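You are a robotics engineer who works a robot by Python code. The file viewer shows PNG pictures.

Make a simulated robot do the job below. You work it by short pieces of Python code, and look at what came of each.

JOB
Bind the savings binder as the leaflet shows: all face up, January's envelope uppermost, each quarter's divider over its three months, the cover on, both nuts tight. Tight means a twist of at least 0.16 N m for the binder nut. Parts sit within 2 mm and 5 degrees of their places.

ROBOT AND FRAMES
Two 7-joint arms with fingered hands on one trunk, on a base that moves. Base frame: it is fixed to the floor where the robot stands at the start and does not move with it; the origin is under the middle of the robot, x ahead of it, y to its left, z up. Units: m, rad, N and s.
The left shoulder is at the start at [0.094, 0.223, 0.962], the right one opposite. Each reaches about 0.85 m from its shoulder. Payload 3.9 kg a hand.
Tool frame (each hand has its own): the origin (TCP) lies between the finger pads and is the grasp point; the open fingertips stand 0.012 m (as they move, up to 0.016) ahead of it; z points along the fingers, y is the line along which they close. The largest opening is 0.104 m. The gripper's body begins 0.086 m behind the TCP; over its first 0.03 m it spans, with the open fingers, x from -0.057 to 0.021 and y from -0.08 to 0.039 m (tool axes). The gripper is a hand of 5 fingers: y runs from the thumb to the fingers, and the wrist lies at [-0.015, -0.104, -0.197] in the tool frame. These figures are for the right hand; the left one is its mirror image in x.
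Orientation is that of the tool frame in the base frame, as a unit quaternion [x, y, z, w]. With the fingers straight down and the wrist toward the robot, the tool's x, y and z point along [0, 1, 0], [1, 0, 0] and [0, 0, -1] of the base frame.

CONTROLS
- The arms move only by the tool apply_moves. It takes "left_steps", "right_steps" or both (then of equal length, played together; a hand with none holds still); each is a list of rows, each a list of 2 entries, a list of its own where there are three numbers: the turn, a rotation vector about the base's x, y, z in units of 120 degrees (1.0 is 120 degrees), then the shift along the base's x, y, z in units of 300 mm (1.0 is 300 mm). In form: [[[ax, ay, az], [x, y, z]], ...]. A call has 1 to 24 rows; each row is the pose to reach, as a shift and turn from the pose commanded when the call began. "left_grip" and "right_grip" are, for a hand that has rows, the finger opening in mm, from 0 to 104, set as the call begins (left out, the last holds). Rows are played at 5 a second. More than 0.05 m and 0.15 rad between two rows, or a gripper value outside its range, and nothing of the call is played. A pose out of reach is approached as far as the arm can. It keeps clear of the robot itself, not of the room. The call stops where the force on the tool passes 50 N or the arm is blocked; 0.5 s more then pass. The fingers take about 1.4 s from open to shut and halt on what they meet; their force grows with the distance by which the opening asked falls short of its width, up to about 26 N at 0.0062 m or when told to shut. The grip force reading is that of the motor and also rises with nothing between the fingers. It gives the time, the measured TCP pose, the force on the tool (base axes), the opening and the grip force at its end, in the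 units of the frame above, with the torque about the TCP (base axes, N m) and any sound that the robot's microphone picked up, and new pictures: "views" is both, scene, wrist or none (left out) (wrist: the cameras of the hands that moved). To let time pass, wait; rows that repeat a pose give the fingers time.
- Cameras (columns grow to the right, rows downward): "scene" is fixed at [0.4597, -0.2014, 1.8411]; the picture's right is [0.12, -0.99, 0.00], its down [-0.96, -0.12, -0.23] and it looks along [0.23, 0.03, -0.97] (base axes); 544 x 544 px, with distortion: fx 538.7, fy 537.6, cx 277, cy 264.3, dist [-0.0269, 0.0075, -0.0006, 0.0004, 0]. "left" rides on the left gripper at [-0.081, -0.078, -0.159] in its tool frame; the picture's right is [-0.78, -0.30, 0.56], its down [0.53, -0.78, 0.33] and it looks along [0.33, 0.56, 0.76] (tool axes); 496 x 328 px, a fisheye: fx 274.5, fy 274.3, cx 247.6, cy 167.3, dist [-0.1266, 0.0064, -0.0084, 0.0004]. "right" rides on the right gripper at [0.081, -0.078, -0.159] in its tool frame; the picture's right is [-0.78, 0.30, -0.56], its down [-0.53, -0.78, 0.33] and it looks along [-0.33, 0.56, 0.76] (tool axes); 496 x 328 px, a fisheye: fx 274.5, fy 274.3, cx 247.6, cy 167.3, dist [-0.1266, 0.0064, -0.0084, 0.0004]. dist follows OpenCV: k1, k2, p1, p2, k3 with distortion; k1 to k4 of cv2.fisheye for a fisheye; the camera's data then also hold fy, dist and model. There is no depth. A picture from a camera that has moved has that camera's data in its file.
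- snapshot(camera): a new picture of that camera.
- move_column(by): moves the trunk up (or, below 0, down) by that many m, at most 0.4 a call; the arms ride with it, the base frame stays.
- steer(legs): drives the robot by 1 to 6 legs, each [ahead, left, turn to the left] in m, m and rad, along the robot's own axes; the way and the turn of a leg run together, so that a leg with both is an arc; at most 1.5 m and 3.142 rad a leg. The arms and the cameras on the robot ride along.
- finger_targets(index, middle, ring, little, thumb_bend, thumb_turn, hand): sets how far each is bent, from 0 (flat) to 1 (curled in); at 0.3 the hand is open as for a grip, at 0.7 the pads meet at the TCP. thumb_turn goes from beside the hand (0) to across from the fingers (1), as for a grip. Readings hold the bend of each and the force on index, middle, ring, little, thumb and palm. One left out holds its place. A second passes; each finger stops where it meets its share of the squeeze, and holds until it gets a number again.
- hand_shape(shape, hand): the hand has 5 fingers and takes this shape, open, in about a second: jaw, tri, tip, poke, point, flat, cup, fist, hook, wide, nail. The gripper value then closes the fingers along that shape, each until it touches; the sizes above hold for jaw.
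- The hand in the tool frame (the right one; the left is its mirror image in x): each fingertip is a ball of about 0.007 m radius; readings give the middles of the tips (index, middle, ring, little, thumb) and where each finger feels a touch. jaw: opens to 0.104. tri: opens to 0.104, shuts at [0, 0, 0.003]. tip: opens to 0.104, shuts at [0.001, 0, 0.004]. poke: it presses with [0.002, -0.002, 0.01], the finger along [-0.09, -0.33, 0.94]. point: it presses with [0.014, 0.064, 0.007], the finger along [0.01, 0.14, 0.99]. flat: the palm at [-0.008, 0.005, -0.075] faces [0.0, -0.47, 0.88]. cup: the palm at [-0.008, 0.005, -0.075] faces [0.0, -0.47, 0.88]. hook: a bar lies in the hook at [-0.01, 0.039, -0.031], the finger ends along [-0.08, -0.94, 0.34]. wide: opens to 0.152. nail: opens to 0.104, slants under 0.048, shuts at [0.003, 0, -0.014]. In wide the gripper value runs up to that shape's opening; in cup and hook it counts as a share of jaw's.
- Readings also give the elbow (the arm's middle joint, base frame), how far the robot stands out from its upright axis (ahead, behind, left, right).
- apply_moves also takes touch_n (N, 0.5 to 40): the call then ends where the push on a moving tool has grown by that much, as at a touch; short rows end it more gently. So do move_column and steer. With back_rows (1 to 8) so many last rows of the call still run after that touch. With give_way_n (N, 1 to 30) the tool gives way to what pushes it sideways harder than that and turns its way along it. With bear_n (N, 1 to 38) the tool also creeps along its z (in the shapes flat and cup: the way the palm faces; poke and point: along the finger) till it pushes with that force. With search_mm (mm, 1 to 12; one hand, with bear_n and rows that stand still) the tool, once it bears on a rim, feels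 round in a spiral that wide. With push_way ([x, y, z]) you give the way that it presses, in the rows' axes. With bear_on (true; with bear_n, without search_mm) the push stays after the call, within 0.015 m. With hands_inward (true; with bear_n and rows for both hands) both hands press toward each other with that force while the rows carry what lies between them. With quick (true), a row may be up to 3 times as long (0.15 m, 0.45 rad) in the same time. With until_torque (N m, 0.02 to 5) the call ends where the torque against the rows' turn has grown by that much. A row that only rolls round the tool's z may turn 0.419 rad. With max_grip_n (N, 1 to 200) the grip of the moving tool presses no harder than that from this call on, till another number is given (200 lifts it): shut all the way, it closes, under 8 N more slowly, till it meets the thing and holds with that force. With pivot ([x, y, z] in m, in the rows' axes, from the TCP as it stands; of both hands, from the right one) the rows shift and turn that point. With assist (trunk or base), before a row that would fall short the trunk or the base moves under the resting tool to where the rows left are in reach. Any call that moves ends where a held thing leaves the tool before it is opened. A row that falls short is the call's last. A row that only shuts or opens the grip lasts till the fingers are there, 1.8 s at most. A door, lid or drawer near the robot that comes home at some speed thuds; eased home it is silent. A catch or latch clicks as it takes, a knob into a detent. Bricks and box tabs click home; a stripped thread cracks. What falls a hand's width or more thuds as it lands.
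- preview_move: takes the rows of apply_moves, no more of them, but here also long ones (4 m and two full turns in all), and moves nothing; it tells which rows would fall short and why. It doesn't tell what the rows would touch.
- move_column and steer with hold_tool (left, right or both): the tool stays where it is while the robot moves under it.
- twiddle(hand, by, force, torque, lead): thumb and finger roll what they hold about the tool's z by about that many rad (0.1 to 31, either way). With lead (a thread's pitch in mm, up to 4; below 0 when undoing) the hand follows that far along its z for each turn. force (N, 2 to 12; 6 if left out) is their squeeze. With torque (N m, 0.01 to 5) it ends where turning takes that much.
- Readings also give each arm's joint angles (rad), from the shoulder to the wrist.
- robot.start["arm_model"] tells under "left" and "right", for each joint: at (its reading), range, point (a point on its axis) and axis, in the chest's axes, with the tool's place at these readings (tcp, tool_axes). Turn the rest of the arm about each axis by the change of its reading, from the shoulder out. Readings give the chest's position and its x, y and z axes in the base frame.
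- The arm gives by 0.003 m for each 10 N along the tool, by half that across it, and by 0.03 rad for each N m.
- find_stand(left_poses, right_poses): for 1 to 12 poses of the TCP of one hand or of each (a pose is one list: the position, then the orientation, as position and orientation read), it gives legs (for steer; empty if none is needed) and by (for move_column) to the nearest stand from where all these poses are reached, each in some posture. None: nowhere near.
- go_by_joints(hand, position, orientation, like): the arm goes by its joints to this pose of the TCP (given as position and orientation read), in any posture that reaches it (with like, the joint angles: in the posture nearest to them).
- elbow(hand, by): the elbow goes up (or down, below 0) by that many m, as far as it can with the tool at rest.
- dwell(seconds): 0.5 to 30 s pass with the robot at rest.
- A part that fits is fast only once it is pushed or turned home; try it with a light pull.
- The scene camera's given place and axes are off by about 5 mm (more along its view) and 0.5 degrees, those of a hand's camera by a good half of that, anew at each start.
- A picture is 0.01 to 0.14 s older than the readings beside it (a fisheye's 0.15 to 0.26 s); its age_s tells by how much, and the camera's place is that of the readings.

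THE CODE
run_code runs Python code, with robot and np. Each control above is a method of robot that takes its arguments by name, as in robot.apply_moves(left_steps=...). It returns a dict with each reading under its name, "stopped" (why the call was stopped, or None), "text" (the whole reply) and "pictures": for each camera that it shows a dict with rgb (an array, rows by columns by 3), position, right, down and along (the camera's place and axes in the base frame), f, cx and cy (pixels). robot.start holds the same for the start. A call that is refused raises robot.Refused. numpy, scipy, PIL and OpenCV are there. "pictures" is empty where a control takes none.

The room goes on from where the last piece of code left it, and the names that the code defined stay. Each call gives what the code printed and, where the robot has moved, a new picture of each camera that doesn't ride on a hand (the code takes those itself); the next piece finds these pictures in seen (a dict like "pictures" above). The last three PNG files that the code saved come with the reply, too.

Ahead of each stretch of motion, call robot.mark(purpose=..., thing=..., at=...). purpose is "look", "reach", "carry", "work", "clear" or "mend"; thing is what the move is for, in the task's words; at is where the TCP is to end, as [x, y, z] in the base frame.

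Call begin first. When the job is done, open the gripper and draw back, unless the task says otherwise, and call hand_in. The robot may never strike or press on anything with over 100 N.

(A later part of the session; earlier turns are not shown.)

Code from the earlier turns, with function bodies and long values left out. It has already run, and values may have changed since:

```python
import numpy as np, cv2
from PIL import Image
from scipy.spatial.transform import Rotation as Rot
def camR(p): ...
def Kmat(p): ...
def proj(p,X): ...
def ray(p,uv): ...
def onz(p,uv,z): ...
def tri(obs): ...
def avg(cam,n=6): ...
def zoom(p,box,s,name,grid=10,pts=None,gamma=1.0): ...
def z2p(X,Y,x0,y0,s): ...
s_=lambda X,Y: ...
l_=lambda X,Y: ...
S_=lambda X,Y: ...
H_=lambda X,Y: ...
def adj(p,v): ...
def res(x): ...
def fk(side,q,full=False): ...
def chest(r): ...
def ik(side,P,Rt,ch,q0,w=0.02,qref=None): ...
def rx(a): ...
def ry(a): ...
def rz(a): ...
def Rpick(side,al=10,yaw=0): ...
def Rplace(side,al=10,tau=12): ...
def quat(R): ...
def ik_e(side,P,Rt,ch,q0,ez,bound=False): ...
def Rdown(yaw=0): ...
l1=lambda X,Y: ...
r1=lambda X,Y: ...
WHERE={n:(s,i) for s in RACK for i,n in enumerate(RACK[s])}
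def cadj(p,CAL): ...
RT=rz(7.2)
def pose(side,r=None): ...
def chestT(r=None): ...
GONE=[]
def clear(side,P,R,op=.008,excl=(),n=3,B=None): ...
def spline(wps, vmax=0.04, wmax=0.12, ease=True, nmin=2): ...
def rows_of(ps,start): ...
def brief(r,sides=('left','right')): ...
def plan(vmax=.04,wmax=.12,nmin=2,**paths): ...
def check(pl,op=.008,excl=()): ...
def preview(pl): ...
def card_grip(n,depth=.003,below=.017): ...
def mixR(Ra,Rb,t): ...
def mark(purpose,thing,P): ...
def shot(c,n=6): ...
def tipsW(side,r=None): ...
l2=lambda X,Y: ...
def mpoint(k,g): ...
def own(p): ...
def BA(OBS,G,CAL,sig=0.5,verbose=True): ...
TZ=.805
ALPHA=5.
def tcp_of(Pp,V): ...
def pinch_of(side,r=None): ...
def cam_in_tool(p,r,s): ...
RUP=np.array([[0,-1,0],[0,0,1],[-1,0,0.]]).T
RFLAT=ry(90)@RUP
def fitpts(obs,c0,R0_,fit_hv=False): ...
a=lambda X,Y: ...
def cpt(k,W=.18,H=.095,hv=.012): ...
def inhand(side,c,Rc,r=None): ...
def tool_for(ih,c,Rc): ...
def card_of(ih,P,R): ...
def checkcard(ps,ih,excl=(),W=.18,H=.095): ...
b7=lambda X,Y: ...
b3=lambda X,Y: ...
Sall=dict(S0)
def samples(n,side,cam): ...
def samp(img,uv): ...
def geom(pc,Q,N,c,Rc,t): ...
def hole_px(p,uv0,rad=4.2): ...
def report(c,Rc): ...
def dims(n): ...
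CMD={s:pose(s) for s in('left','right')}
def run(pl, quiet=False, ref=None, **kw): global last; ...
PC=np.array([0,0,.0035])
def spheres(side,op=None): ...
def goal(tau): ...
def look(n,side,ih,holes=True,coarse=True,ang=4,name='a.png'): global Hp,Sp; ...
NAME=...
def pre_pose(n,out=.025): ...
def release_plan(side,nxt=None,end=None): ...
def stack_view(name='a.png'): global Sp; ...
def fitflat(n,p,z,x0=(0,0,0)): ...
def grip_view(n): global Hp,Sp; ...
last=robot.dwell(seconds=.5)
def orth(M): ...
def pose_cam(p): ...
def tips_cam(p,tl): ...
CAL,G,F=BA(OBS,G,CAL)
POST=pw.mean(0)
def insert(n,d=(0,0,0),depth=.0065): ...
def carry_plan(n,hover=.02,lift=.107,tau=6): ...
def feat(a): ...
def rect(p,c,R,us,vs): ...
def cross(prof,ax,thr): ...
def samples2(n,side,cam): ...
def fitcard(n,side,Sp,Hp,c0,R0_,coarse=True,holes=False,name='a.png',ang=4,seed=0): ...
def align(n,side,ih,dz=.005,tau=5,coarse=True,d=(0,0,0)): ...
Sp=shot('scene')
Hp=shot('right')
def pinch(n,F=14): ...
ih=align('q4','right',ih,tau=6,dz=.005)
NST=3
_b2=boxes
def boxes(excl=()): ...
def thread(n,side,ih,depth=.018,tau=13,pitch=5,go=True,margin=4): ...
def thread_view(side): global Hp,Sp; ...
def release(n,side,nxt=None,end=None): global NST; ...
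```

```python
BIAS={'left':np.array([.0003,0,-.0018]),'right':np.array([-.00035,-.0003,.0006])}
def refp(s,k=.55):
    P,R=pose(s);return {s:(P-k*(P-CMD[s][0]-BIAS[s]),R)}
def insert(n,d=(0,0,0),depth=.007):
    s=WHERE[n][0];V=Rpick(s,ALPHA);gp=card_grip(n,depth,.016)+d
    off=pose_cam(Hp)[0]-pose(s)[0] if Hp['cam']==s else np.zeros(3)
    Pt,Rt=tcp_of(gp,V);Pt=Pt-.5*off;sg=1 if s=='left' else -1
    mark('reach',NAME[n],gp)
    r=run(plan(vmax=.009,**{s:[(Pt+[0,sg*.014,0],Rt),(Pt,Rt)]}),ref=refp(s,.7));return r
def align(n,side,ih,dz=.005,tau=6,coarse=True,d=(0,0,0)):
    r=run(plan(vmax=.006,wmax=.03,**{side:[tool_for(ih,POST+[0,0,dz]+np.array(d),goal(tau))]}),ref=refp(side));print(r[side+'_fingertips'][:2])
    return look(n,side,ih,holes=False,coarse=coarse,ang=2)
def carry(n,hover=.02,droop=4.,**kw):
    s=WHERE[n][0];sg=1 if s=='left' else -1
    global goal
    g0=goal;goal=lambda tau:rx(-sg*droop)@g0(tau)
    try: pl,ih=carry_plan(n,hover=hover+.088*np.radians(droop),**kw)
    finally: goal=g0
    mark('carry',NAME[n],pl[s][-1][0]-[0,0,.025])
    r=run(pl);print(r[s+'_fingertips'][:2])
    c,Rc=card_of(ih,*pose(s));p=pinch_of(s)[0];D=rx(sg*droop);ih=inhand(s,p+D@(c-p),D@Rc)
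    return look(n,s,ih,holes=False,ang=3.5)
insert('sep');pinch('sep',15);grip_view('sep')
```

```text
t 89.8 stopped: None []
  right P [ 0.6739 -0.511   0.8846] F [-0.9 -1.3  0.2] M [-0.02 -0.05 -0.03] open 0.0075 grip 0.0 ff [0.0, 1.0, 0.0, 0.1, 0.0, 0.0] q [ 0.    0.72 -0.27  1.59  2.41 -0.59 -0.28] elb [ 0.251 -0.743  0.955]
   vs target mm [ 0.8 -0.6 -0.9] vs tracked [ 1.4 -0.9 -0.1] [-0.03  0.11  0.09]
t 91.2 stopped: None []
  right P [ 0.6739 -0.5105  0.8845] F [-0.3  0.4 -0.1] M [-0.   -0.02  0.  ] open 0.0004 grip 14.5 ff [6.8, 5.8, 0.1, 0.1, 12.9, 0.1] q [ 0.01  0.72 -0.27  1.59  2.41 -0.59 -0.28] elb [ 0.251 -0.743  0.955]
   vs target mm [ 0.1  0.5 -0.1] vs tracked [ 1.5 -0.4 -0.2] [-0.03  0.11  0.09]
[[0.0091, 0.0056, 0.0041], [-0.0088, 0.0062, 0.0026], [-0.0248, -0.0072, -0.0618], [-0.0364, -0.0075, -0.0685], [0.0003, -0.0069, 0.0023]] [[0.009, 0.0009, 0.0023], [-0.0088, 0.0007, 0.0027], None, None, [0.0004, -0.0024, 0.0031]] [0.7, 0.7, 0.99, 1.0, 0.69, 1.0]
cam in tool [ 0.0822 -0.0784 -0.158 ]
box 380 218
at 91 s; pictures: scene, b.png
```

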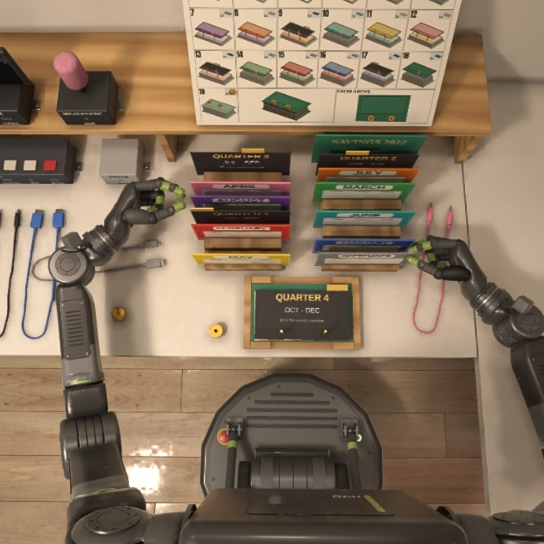

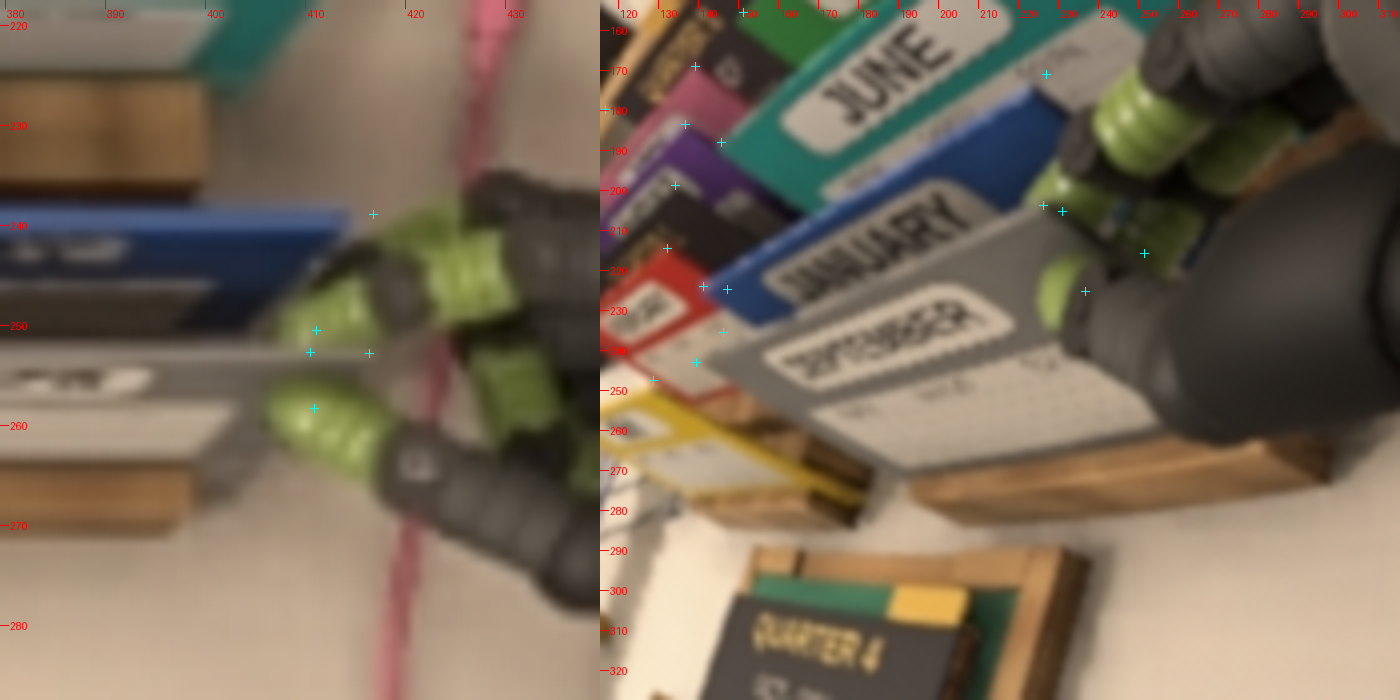

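```python
def carry_plan(n,hover=.02,lift=.107,tau=6,midz=.975,midx=.55):
    s=WHERE[n][0];sg=1 if s=='left' else -1;W,H,hv,t=dims(n)
    P,R=pose(s);top=(RT.T@mpoint(n+'_tl',G)+RT.T@mpoint(n+'_tr',G))/2+SHIFT.get(n,0)
    c0=top+[-t/2,0,-H+hv];c0[0]=P[0]-t/2+(R@PC)[0]
    if n not in GONE:GONE.append(n)
    ih=inhand(s,c0,RUP);Pe,Re=tool_for(ih,POST+[0,0,hover],goal(tau))
    P1=P+[0,0,lift];mid=np.array([midx*Pe[0]+(1-midx)*P1[0],.5*P1[1]+.5*Pe[1],max(P1[2]-.03,midz)])
    pl=plan(vmax=.036,wmax=.125,**{s:[(P+[0,0,lift*.85],R),(P1+[-.012,-sg*.003,.004],mixR(R,Re,.1)),(mid,mixR(R,Re,.6)),(Pe+[0,0,.015],Re),(Pe,Re)]})
    check(pl);checkcard(pl[s],ih,W=W,H=H);return pl,ih
SHIFT={}
_b3=boxes
def boxes(excl=()):
    B=_b3(excl);B['posts']=((.532,-.352,.8),(.538,-.265,.866));return B
pl,ih=carry_plan('sep',hover=.026,lift=.06,midz=.945)
```

```text
right 17 rows; min clearance (np.float64(-0.3), 'jan', 6, 0) end [(np.float64(37.3), 'tray', 7), (np.float64(40.5), 'stack', 7), (np.float64(46.4), 'table', 7)]
card clearance [(23, 'jan'), (23, 'jan'), (29, 'jan'), (42, 'jan'), (50, 'jan'), (51, 'may'), (51, 'may'), (53, 'may'), (54, 'posts'), (47, 'posts'), (43, 'posts'), (43, 'posts'), (46, 'posts'), (49, 'posts'), (48, 'posts'), (43, 'posts'), (26, 'posts')]
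at 91 s; pictures: none, as the robot has not moved
```

```python
ih=carry('sep',hover=.018,lift=.06,midz=.945)
```

```text
right 17 rows; min clearance (np.float64(-0.3), 'jan', 6, 0) end [(np.float64(26.8), 'tray', 7), (np.float64(31.2), 'stack', 7), (np.float64(36.1), 'table', 7)]
card clearance [(23, 'jan'), (23, 'jan'), (29, 'jan'), (42, 'jan'), (50, 'jan'), (53, 'may'), (54, 'may'), (57, 'may'), (54, 'posts'), (48, 'posts'), (46, 'posts'), (46, 'posts'), (48, 'posts'), (48, 'posts'), (45, 'posts'), (38, 'posts'), (21, 'posts')]
t 95.8 stopped: None []
  right P [ 0.6018 -0.3962  0.8929] F [ 0.9  0.6 -0.7] M [-0.03 -0.04  0.  ] open 0.0012 grip 15.0 ff [6.6, 7.0, 0.1, 0.1, 13.4, 0.0] q [ 1.02  1.03 -1.5   1.88  1.96 -0.7   1.86] elb [ 0.396 -0.8    1.108]
   vs target mm [-0.1 -0.5  2.6] vs tracked [ 1.3 -0.9  2.4] [-0.2   0.11  0.03]
[[0.008, 0.0057, 0.0031], [-0.0088, 0.0062, 0.0026]]
fit ['scene 106/106 med 0.21', '[0.2, 0.12, -0.31, 0.1, 0.22, 0.52, 0.55, -0.09]', 'right 67/67 med 0.85'] pinch in card mm [84.1 67.5 -2.7]
holes - post tips (mm): L [ 0.7 -1.1 17.2] R [-0.2 -1.  16.7] rot vs flat [  0.3 -12.7  -0.7]
in-hand change mm [-0.1  3.6 -0.1] deg [ 0.   1.2 -6.6]
at 96 s; pictures: scene, a.png
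```

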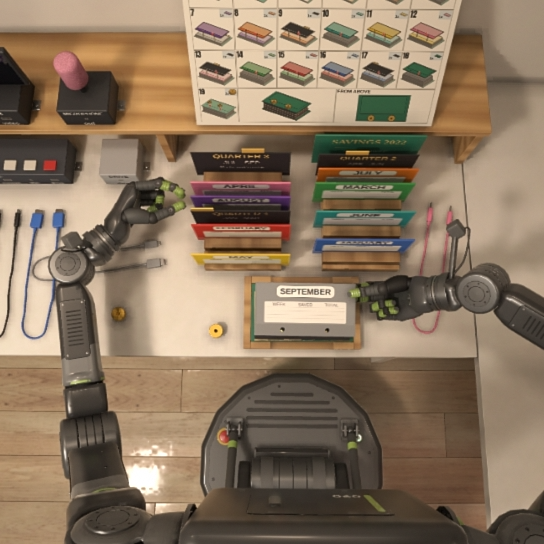

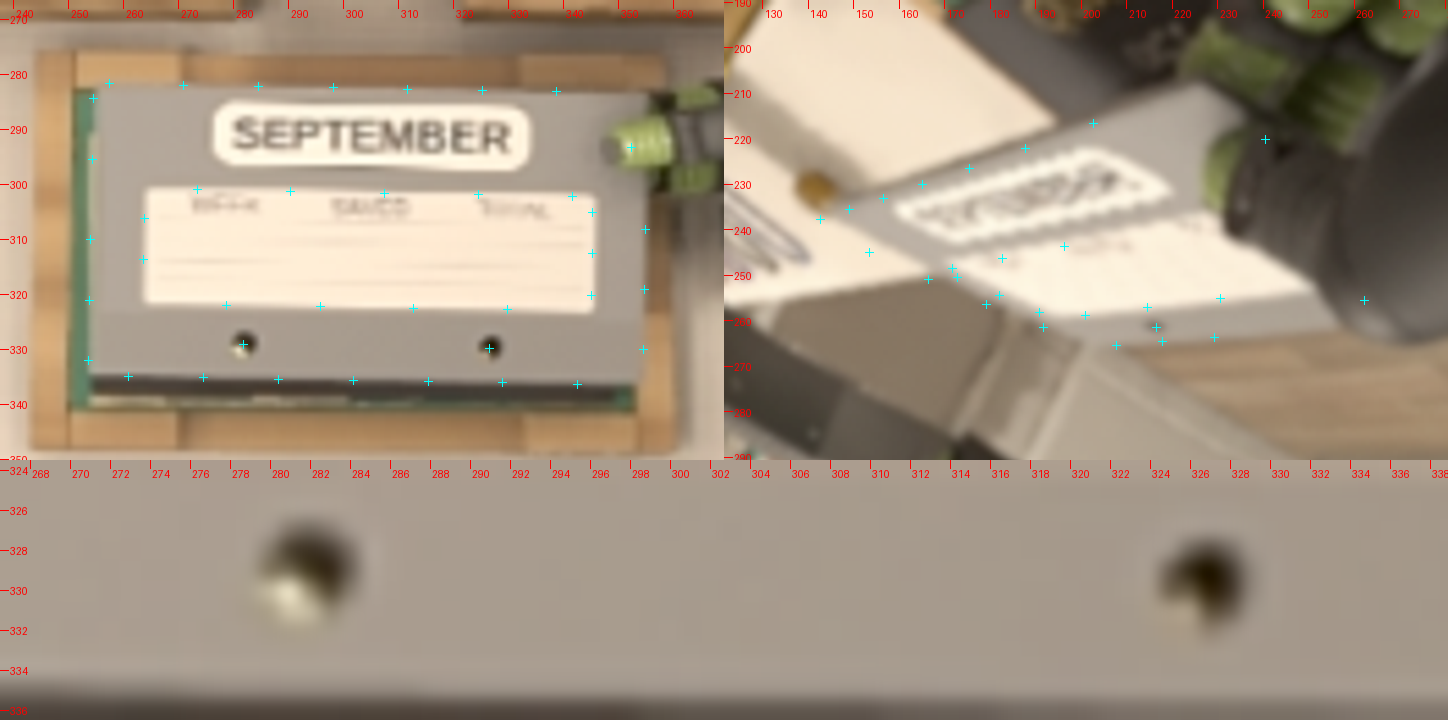

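```python
_s2=samples2
def samples2(n,side,cam):
    Q,N,K=_s2(n,side,cam)
    if cam=='scene':return Q,N,K
    W,H,hv,t=dims(n);sg=1 if side=='right' else -1
    env=n[0]!='q' and n!='cov'
    keep=~((N[:,1]==1)&(K==1)) if env else np.ones(len(Q),bool)
    us=list(np.linspace(.058,W/2-.006,9)*sg)+(list(np.linspace(.064,W/2-.004,5)*-sg) if env else [])
    if (n,side) in(('q1','left'),('q4','right')):us=[]
    A=np.array([(u,H-hv,0) for u in us]).reshape(-1,3)
    return np.r_[Q[keep],A],np.r_[N[keep],np.tile([0,1.,0],(len(A),1))],np.r_[K[keep],np.ones(len(A))]
c,Rc=fitcard('sep','right',Sp,Hp,POST+[0,-.001,.02],goal(8),ang=3);report(c,Rc);ih=inhand('right',c,Rc)
```

```text
fit ['scene 106/106 med 0.22', '[0.21, 0.15, -0.3, 0.12, 0.24, 0.48, 0.54, -0.1]', 'right 62/62 med 0.63'] pinch in card mm [84.1 67.5 -2.8]
holes - post tips (mm): L [ 0.8 -1.  17.2] R [-0.3 -1.  17.3] rot vs flat [ -0.1 -11.9  -0.8]
at 96 s; pictures: a.png
```

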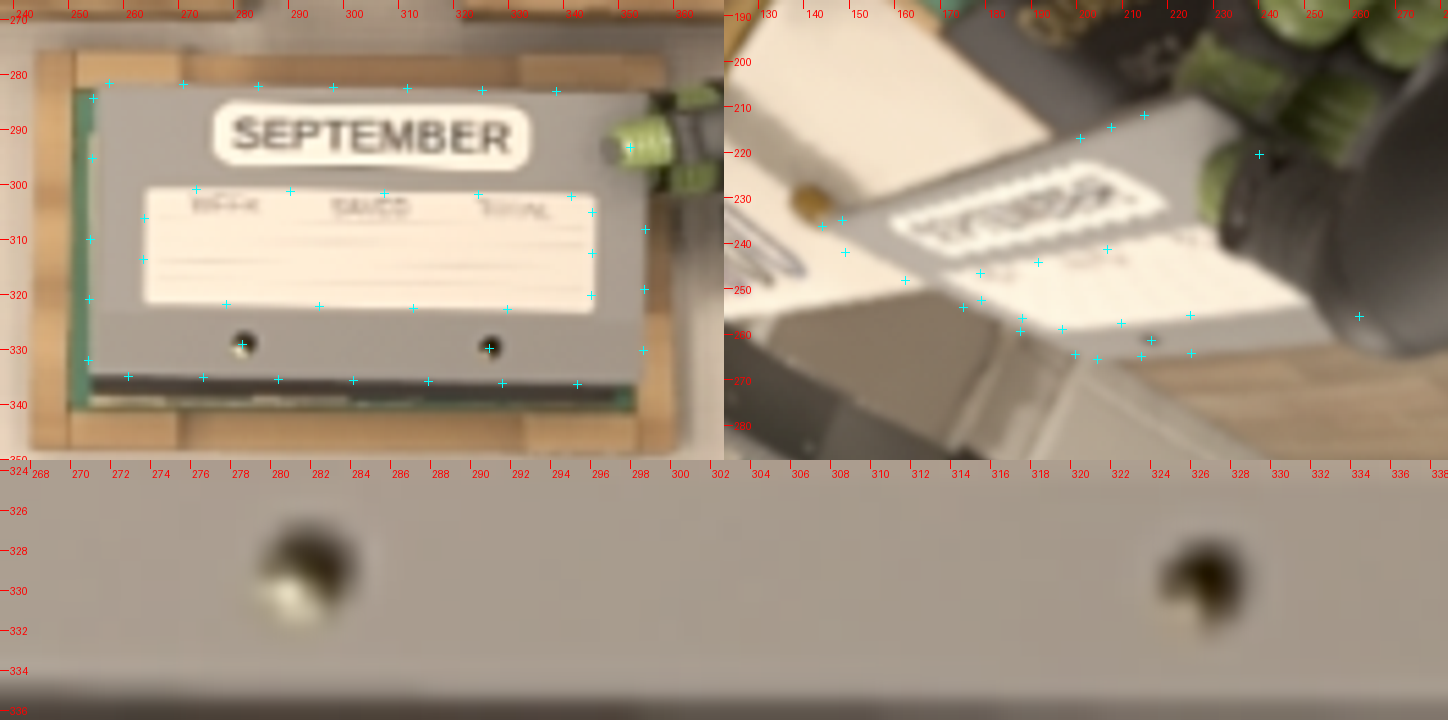

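```python
ih=align('sep','right',ih,tau=7,dz=.005)
```

```text
t 97.0 stopped: None []
  right P [ 0.6019 -0.394   0.8743] F [-0.1 -0.2  0. ] M [-0.03 -0.01 -0.03] open 0.0012 grip 14.8 ff [6.6, 7.0, 0.0, 0.0, 13.4, 0.0] q [ 1.    0.98 -1.49  1.79  2.03 -0.77  1.82] elb [ 0.404 -0.788  1.096]
   vs target mm [-1.4  0.3 -0.5] vs tracked [-1.  -0.3  1. ] [0.19 0.08 0.09]
[[0.008, 0.0057, 0.0031], [-0.0088, 0.0062, 0.0026]]
fit ['scene 106/106 med 0.18', '[-0.01, 0.09, 0.16, 0.24, 0.27, 0.21, 0.37, 0.2]', 'right 59/62 med 0.73'] pinch in card mm [82.4 66.8 -3.4]
holes - post tips (mm): L [-0.1  0.1  5.8] R [-0.5  0.1  5.8] rot vs flat [-0.  -6.5 -0.2]
in-hand change mm [ 1.2 -0.6 -0.3] deg [-0.3  0.3  0.5]
at 97 s; pictures: scene, a.png
```

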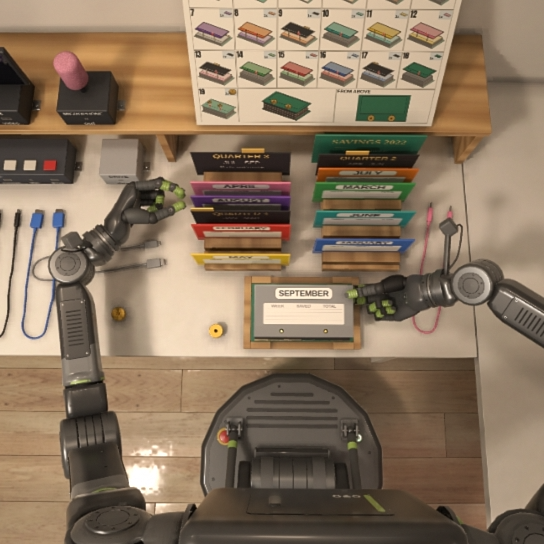

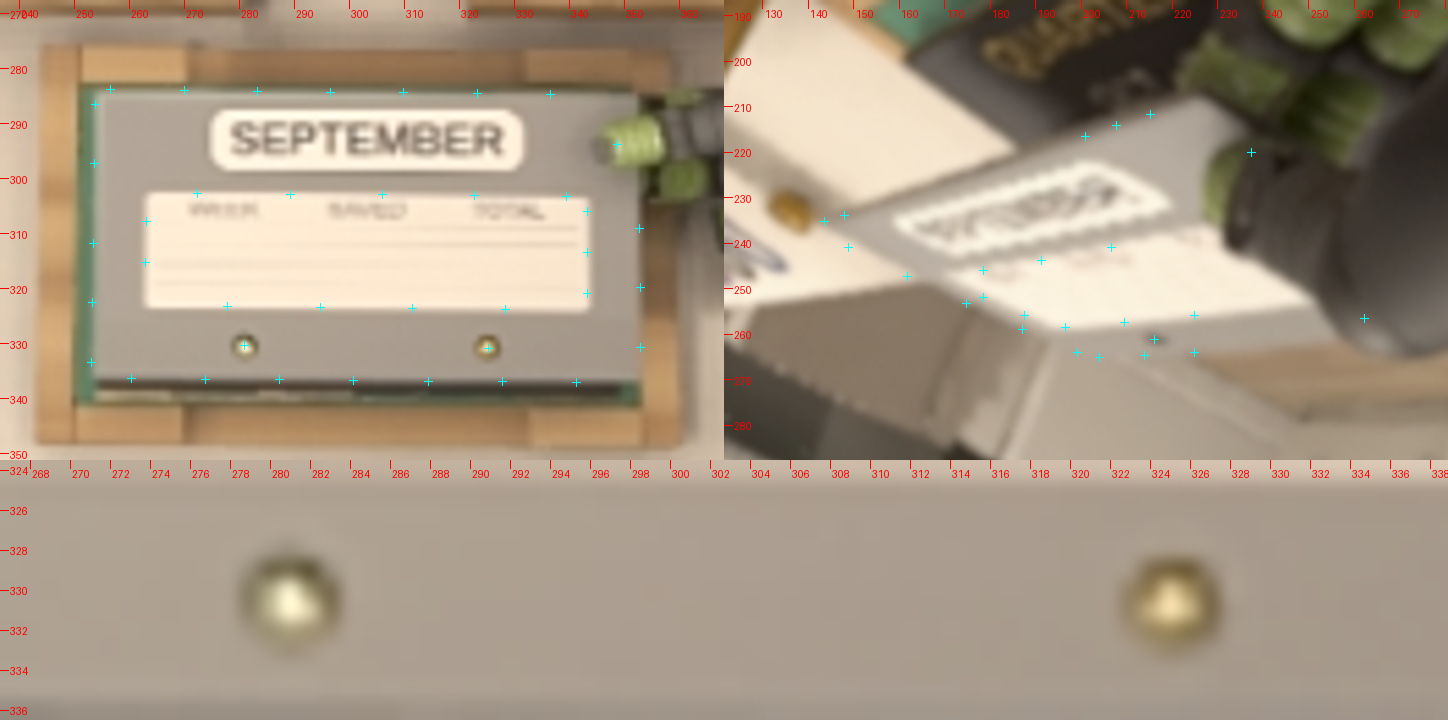

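```python
_c=clear
def clear(side,P,R,op=.008,excl=(),n=3,B=None): return _c(side,P,R,op,tuple(excl)+('posts',),n,B)
thread('sep','right',ih)
```

```text
right 5 rows; min clearance (np.float64(5.0), 'tray', 7, 2) end [(np.float64(5.9), 'tray', 7), (np.float64(9.4), 'stack', 6), (np.float64(14.2), 'table', 7)]
depth 0.018
t 98.5 stopped: None []
  right P [ 0.6036 -0.3933  0.8645] F [-0.4  0.8 -0.3] M [-0.03  0.   -0.01] open 0.0001 grip 15.1 ff [6.7, 6.3, 0.0, 0.0, 12.8, 0.0] q [ 1.04  0.98 -1.55  1.86  1.82 -0.7   1.93] elb [ 0.405 -0.789  1.104]
   vs target mm [ 1.7 -0.7 -1. ] vs tracked [ 0.7 -0.9 -0.1] [-0.01 -0.04 -0.11]
[[0.008, 0.0065, 0.0042], [-0.0084, 0.0058, 0.0035]]
at 99 s; pictures: scene, a.png
```

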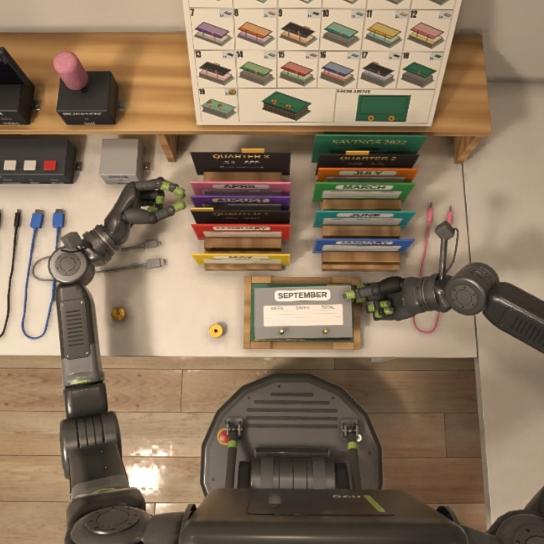

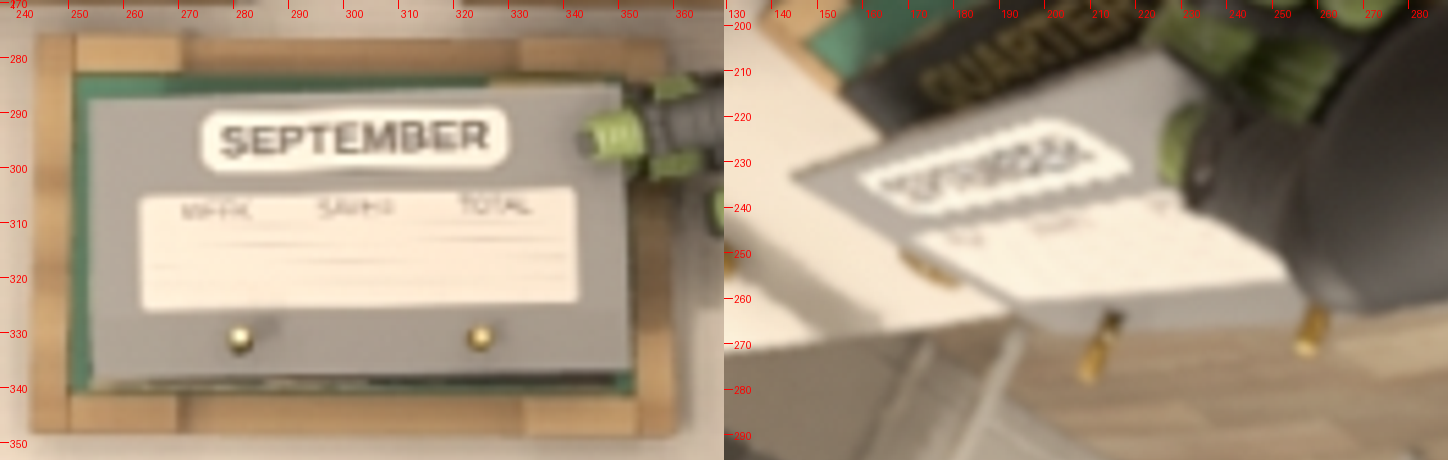

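```python
release('sep','right','jul');grip_view('aug');print(last['left_fingertips'],pose('left')[0],pre_pose('aug')[0])
```

```text
right 17 rows; min clearance (np.float64(5.5), 'tray', 7, 0) end [(np.float64(12.6), 'jul', 20), (np.float64(13.8), 'mar', 20), (np.float64(15.1), 'q2', 0)]
every row is in reach
t 103.7 stopped: None []
  right P [ 0.8143 -0.5343  0.9325] F [ 0.4 -0.1  0.5] M [-0.   -0.03 -0.01] open 0.0064 grip 0.1 ff [0.0, 0.1, 0.1, 0.1, 0.0, 0.0] q [ 0.57  0.68 -0.55  1.13  2.47 -0.7  -0.2 ] elb [ 0.387 -0.728  0.989]
   vs target mm [-2.9  1.1 -0.8] vs tracked [-2.2  0.2 -0.9] [ 0.02 -0.06  0.16]
[[0.0094, 0.0098, 0.004], [-0.007, 0.01, 0.0037], [-0.0246, -0.0077, -0.0556], [-0.036, -0.008, -0.0625], [0.0004, -0.0111, 0.0028]]
cam in tool [-0.0809 -0.0794 -0.16  ]
box 151 161
[[-0.0085, 0.0114, 0.004], [0.0092, 0.011, 0.0043], [0.0252, -0.0068, -0.0552], [0.0367, -0.0091, -0.0616], [-0.0005, -0.0117, 0.0031]] [ 0.7699376 -0.0824489  0.917    ] [ 0.76863638 -0.08157546  0.91742937]
at 104 s; pictures: scene, a.png, b.png
```

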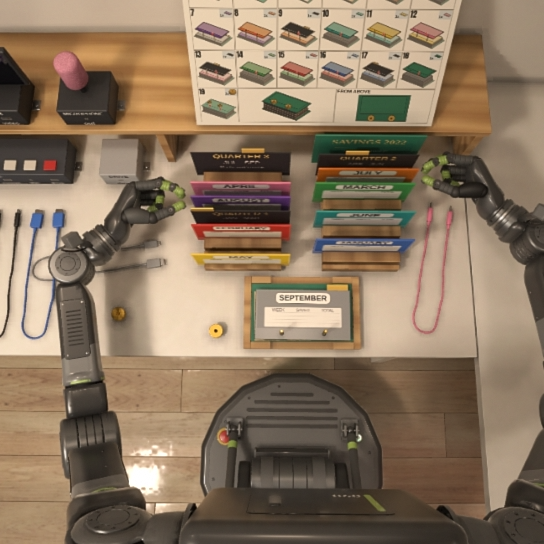

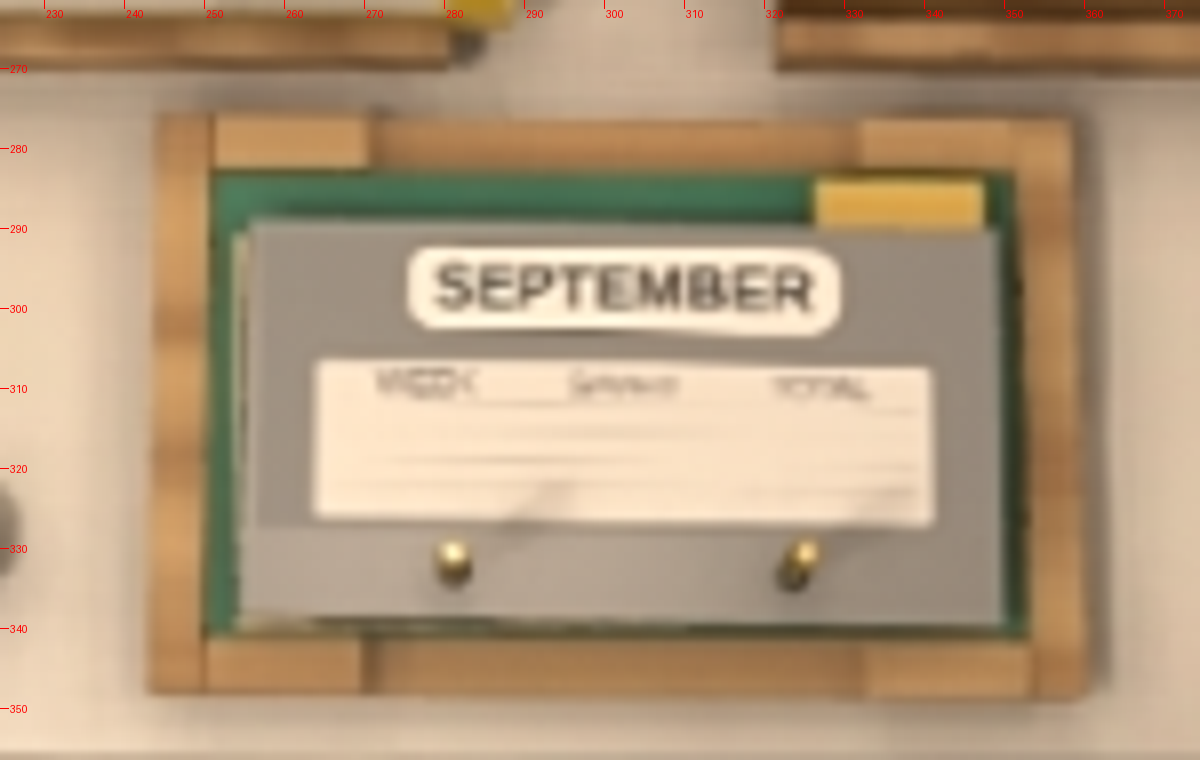

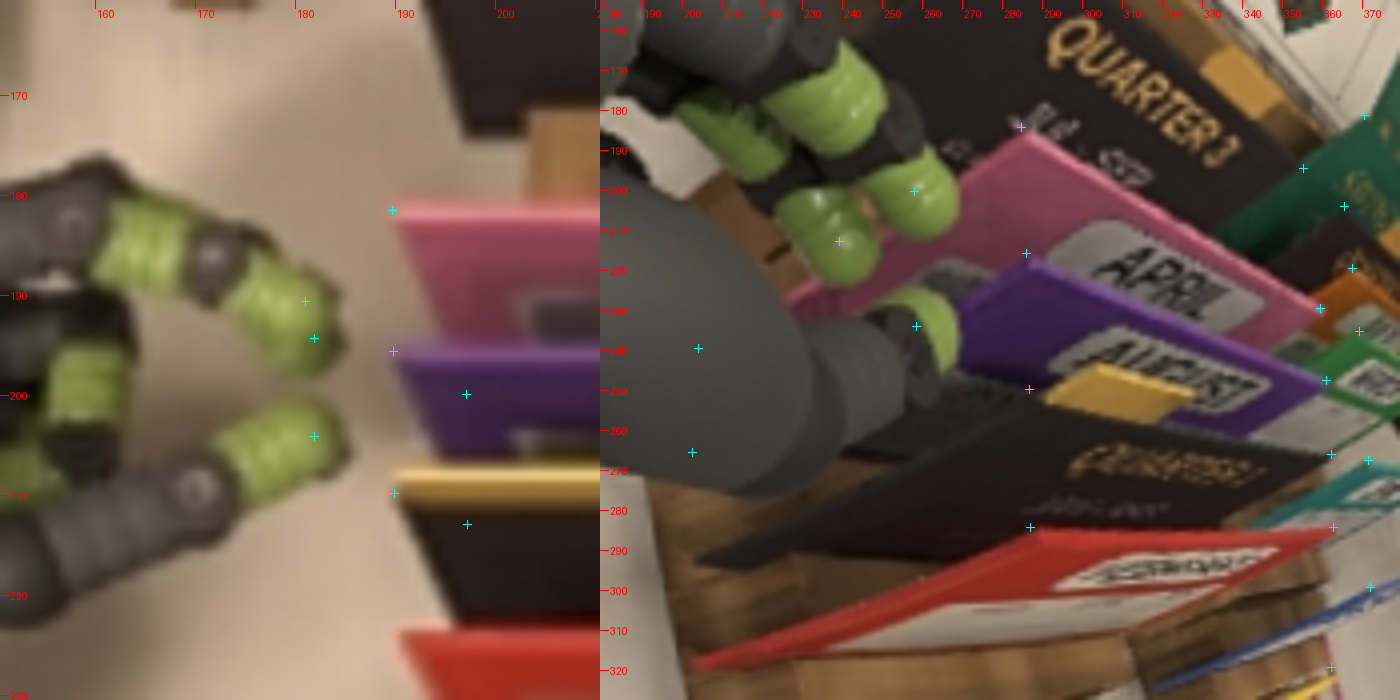

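```python
_b4=boxes
def boxes(excl=()):
    B=_b4(excl)
    for n in('q1','q2','q3','q4'):
        if n in B:B[n]=(B[n][0],B[n][1]+np.array([0,0,.005]))
    return B
def base_shift(p):
    o=[]
    for q in(Sall,p):
        a=q['rgb'].astype(float);g=a[...,1]-a[...,0]
        f=lambda pr,x0:x0+np.sum(np.clip((pr-pr[0])/(pr[-1]-pr[0]),0,1)*-1+1)
        o.append([f(g[284:287,247:256].mean(0),247),f(g[279:287,275:320].mean(1),279)])
    return (np.array(o[1])-o[0]).round(2)
print(base_shift(Sp))
insert('aug',depth=.0078);pinch('aug',15);grip_view('aug')
pl,ih=carry_plan('aug',hover=.024,lift=.112)
```

```text
[-0.12 -0.12]
t 105.3 stopped: None []
  left P [ 0.7671 -0.1085  0.9166] F [ 1.2  1.1 -0.1] M [ 0.02  0.01 -0.01] open 0.0062 grip 0.0 ff [0.0, 0.2, 0.0, 0.0, 0.9, 0.0] q [ 0.27  0.36  0.06  1.37  1.77 -0.92  0.08] elb [0.337 0.029 0.913]
   vs target mm [-2.5 -0.4 -0.9] vs tracked [-2.  -0.5 -2.9] [ 0.04 -0.14 -0.52]
t 106.5 stopped: None []
  left P [ 0.7683 -0.1093  0.9182] F [ 0.2  0.6 -0.6] M [ 0.02  0.05 -0.05] open 0.0 grip 14.8 ff [8.0, 6.9, 0.0, 0.0, 15.0, 0.0] q [ 0.27  0.36  0.06  1.37  1.77 -0.92  0.08] elb [0.337 0.029 0.913]
   vs target mm [ 1.1 -0.7  1.6] vs tracked [-0.9 -1.3 -1.3] [ 0.04 -0.14 -0.52]
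[[-0.0123, 0.0062, 0.004], [0.0091, 0.0073, 0.003], [0.025, -0.0062, -0.0592], [0.0354, -0.0068, -0.0663], [0.0007, -0.0059, 0.0037]] [[-0.0102, 0.0012, 0.0039], [0.0089, 0.0016, 0.0033], None, None, [-0.0008, -0.0008, 0.0039]] [0.69, 0.7, 0.98, 0.99, 0.7, 1.0]
cam in tool [-0.0786 -0.0792 -0.1594]
box 166 162
left 18 rows; min clearance (np.float64(-3.1), 'apr', 6, 0) end [(np.float64(34.9), 'tray', 7), (np.float64(35.2), 'stack', 7), (np.float64(37.9), 'may', 4)]
card clearance [(21, 'q1'), (21, 'q1'), (21, 'q1'), (21, 'q1'), (16, 'q1'), (24, 'q1'), (40, 'feb'), (50, 'feb'), (52, 'may'), (57, 'may'), (69, 'may'), (79, 'may'), (82, 'may'), (76, 'may'), (66, 'may'), (57, 'posts'), (43, 'posts'), (24, 'posts')]
at 106 s; pictures: scene, b.png
```

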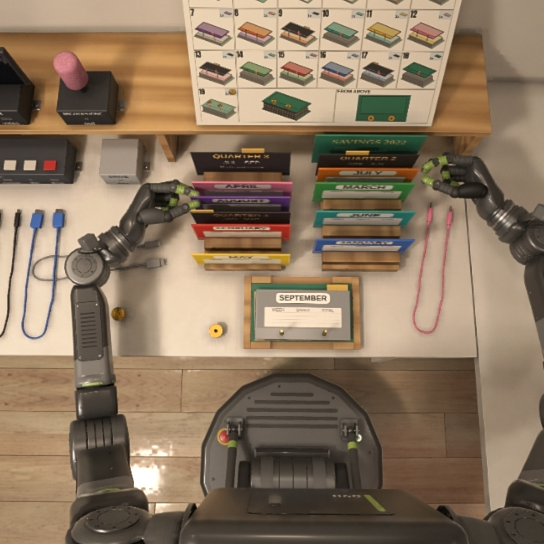

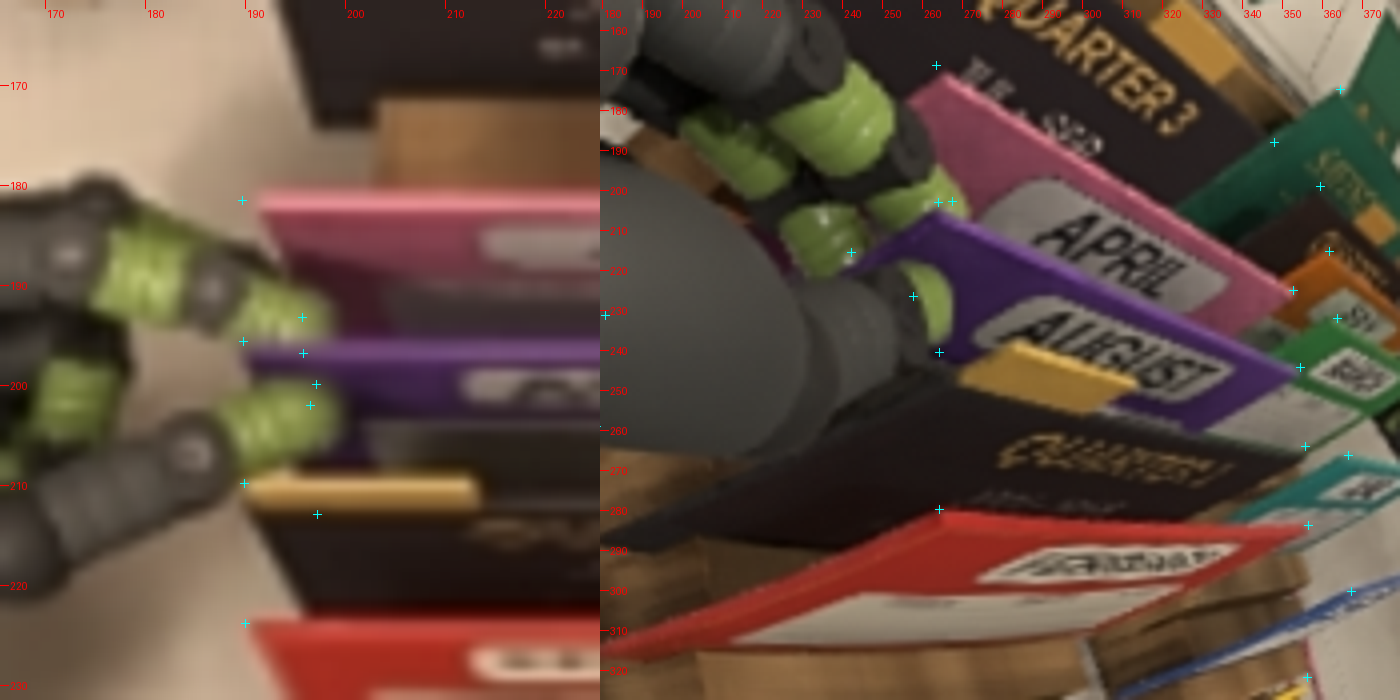

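```python
mark('mend',NAME['aug'],pose('left')[0]-[0,0,.004])
P,R=pose('left')
r=run({'left':[(P,R),(P+[.0005,.0005,-.002],R),(P+[.001,.001,-.0045],R)]},left_grip=6);print(r['left_fingertips'])
pinch('aug',13);grip_view('aug')
```

```text
t 108.4 stopped: None []
  left P [ 0.7696 -0.1081  0.913 ] F [-0.2  0.1  0.3] M [0.   0.01 0.  ] open 0.0035 grip 0.1 ff [0.0, 0.1, 0.1, 0.0, 0.0, 0.0] q [ 0.27  0.35  0.06  1.35  1.78 -0.92  0.06] elb [0.339 0.034 0.91 ]
   vs target mm [ 0.4  0.1 -0.7] vs tracked [-0.5 -1.1 -2. ] [ 0.04 -0.14 -0.52]
[[-0.0086, 0.0102, 0.0058], [0.0088, 0.0086, 0.0037], [0.0253, -0.0072, -0.0582], [0.0376, -0.0075, -0.0629], [-0.0005, -0.0111, 0.0035]]
t 109.2 stopped: None []
  left P [ 0.7696 -0.1083  0.9129] F [ 0.6 -0.2 -0.6] M [-0.02  0.   -0.01] open 0.0 grip 13.1 ff [5.5, 3.8, 0.0, 0.0, 9.6, 0.0] q [ 0.27  0.35  0.06  1.35  1.78 -0.92  0.06] elb [0.339 0.034 0.91 ]
   vs target mm [-0.  -0.2 -0.1] vs tracked [-0.6 -1.3 -2.1] [ 0.04 -0.14 -0.52]
[[-0.0089, 0.005, 0.0051], [0.0081, 0.0066, 0.0038], [0.0253, -0.0064, -0.0568], [0.0359, -0.0076, -0.0634], [0.0005, -0.0068, 0.0032]] [[-0.0086, 0.0009, 0.0034], [0.0083, 0.0009, 0.0025], None, None, [-0.0003, -0.0013, 0.0041]] [0.68, 0.7, 0.96, 0.97, 0.7, 1.0]
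cam in tool [-0.0778 -0.0786 -0.16  ]
box 166 163
at 109 s; pictures: scene, b.png
```

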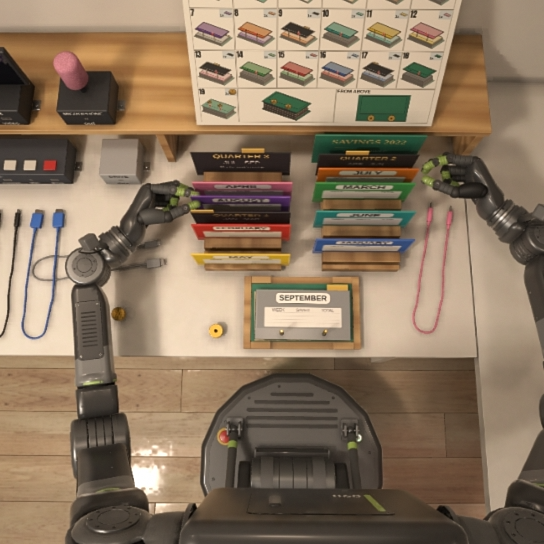

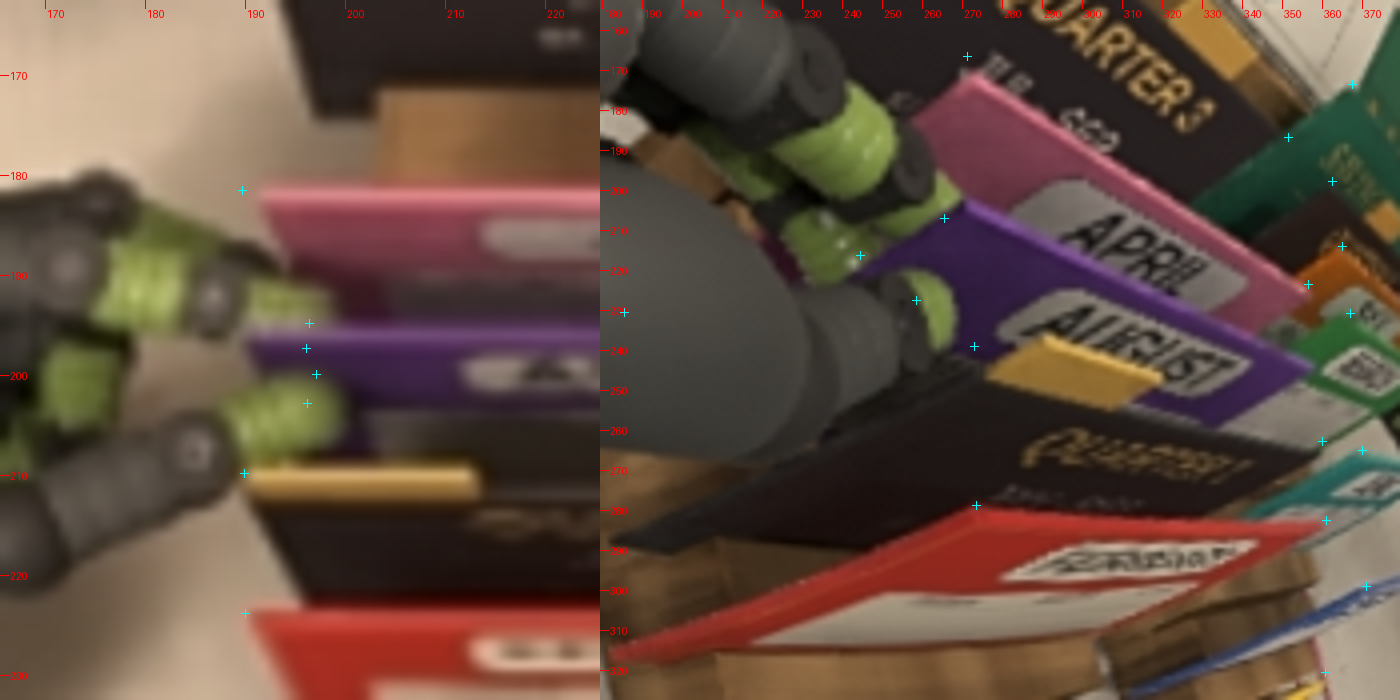

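```python
BELOW=.019
_cg=card_grip
def card_grip(n,depth=.003,below=None): return _cg(n,depth,BELOW)+SHIFT.get(n,0)
def carry(n,hover=.018,droop=4.,F=14,**kw):
    s=WHERE[n][0];sg=1 if s=='left' else -1
    global goal
    g0=goal;goal=lambda tau:rx(-sg*droop)@g0(tau)
    try: pl,ih=carry_plan(n,hover=hover+.088*np.radians(droop),**kw)
    finally: goal=g0
    mark('carry',NAME[n],pl[s][-1][0]-[0,0,.025])
    r=run(pl,max_grip_n=F);print(r[s+'_fingertips'][:2])
    c,Rc=card_of(ih,*pose(s));p=pinch_of(s)[0];D=rx(sg*droop);ih=inhand(s,p+D@(c-p),D@Rc)
    return look(n,s,ih,holes=False,ang=3.5)
ih=carry('aug',lift=.116)
```

```text
left 18 rows; min clearance (np.float64(-2.0), 'apr', 6, 0) end [(np.float64(26.1), 'tray', 7), (np.float64(27.8), 'stack', 7), (np.float64(32.6), 'nutA', 19)]
card clearance [(23, 'apr'), (23, 'apr'), (23, 'apr'), (22, 'q1'), (20, 'q1'), (25, 'q1'), (39, 'q1'), (50, 'feb'), (55, 'may'), (58, 'may'), (69, 'may'), (79, 'may'), (82, 'may'), (74, 'may'), (63, 'may'), (55, 'posts'), (40, 'posts'), (21, 'posts')]
t 113.7 stopped: None []
  left P [ 0.5969 -0.2232  0.8895] F [ 0.  -0.6  0. ] M [ 0.04  0.   -0.01] open 0.0 grip 14.6 ff [6.3, 7.5, 0.0, 0.1, 13.4, 0.0] q [ 0.25  0.65 -0.4   1.91  1.43 -1.33  1.97] elb [0.32  0.108 0.949]
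   vs target mm [-1.6 -0.1 -0.6] vs tracked [-2.2 -1.4 -2.6] [-0.37 -0.19 -0.17]
[[-0.0074, 0.0061, 0.004], [0.0082, 0.0061, 0.003]]
fit ['scene 106/106 med 0.28', '[0.1, 0.32, 0.44, 0.13, 0.6, -0.06, 0.66, 0.17]', 'left 62/62 med 0.38'] pinch in card mm [-82.1  63.1  -1.5]
holes - post tips (mm): L [-1.  2. 18.] R [-0.6  2.1 15.3] rot vs flat [ 2.  -6.9  0.2]
in-hand change mm [-0.7  1.2 -1.8] deg [-1.9 -0.2  0.7]
at 114 s; pictures: scene, a.png
```

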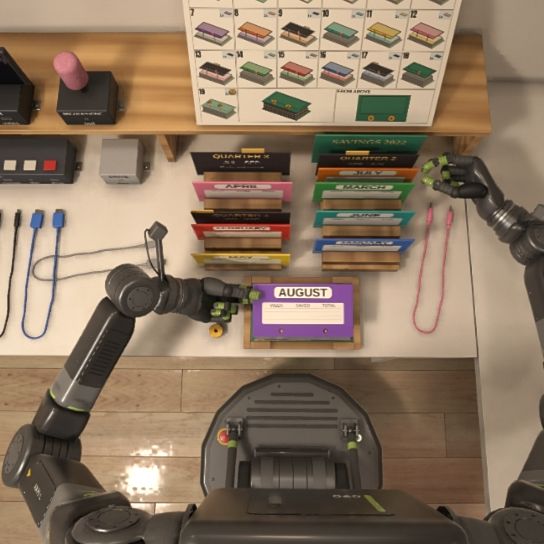

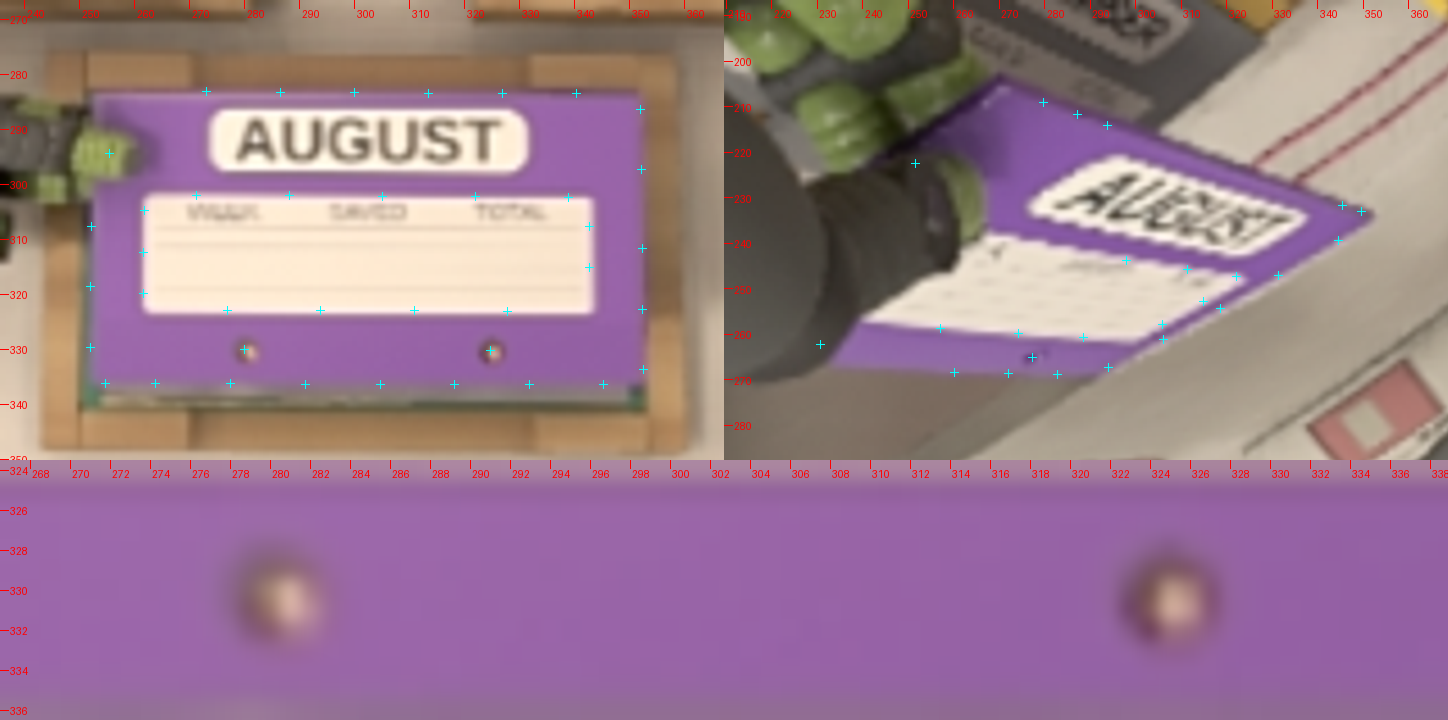

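```python
ih=align('aug','left',ih,tau=7,dz=.005)
```

```text
t 114.7 stopped: None []
  left P [ 0.5968 -0.2244  0.8748] F [ 0.   0.2 -0.4] M [ 0.02 -0.02 -0.01] open 0.0 grip 14.2 ff [6.3, 7.3, 0.0, 0.0, 13.4, 0.0] q [ 0.22  0.63 -0.4   1.86  1.45 -1.3   1.91] elb [0.316 0.104 0.945]
   vs target mm [-1.4  1.  -0.3] vs tracked [-2.2  0.4 -2.5] [-0.11  0.14  0.12]
[[-0.0074, 0.0061, 0.004], [0.0082, 0.0061, 0.003]]
fit ['scene 106/106 med 0.17', '[-0.08, 0.23, 0.22, 0.13, 0.8, -0.16, 0.65, 0.06]', 'left 62/62 med 0.26'] pinch in card mm [-83.2  62.   -2.6]
holes - post tips (mm): L [-0.9 -0.8  4.3] R [-0.1 -0.8  3.4] rot vs flat [ 0.7 -6.6  0.5]
in-hand change mm [-0.5  0.8  1.5] deg [-0.4 -0.2 -0.1]
at 115 s; pictures: scene, a.png
```

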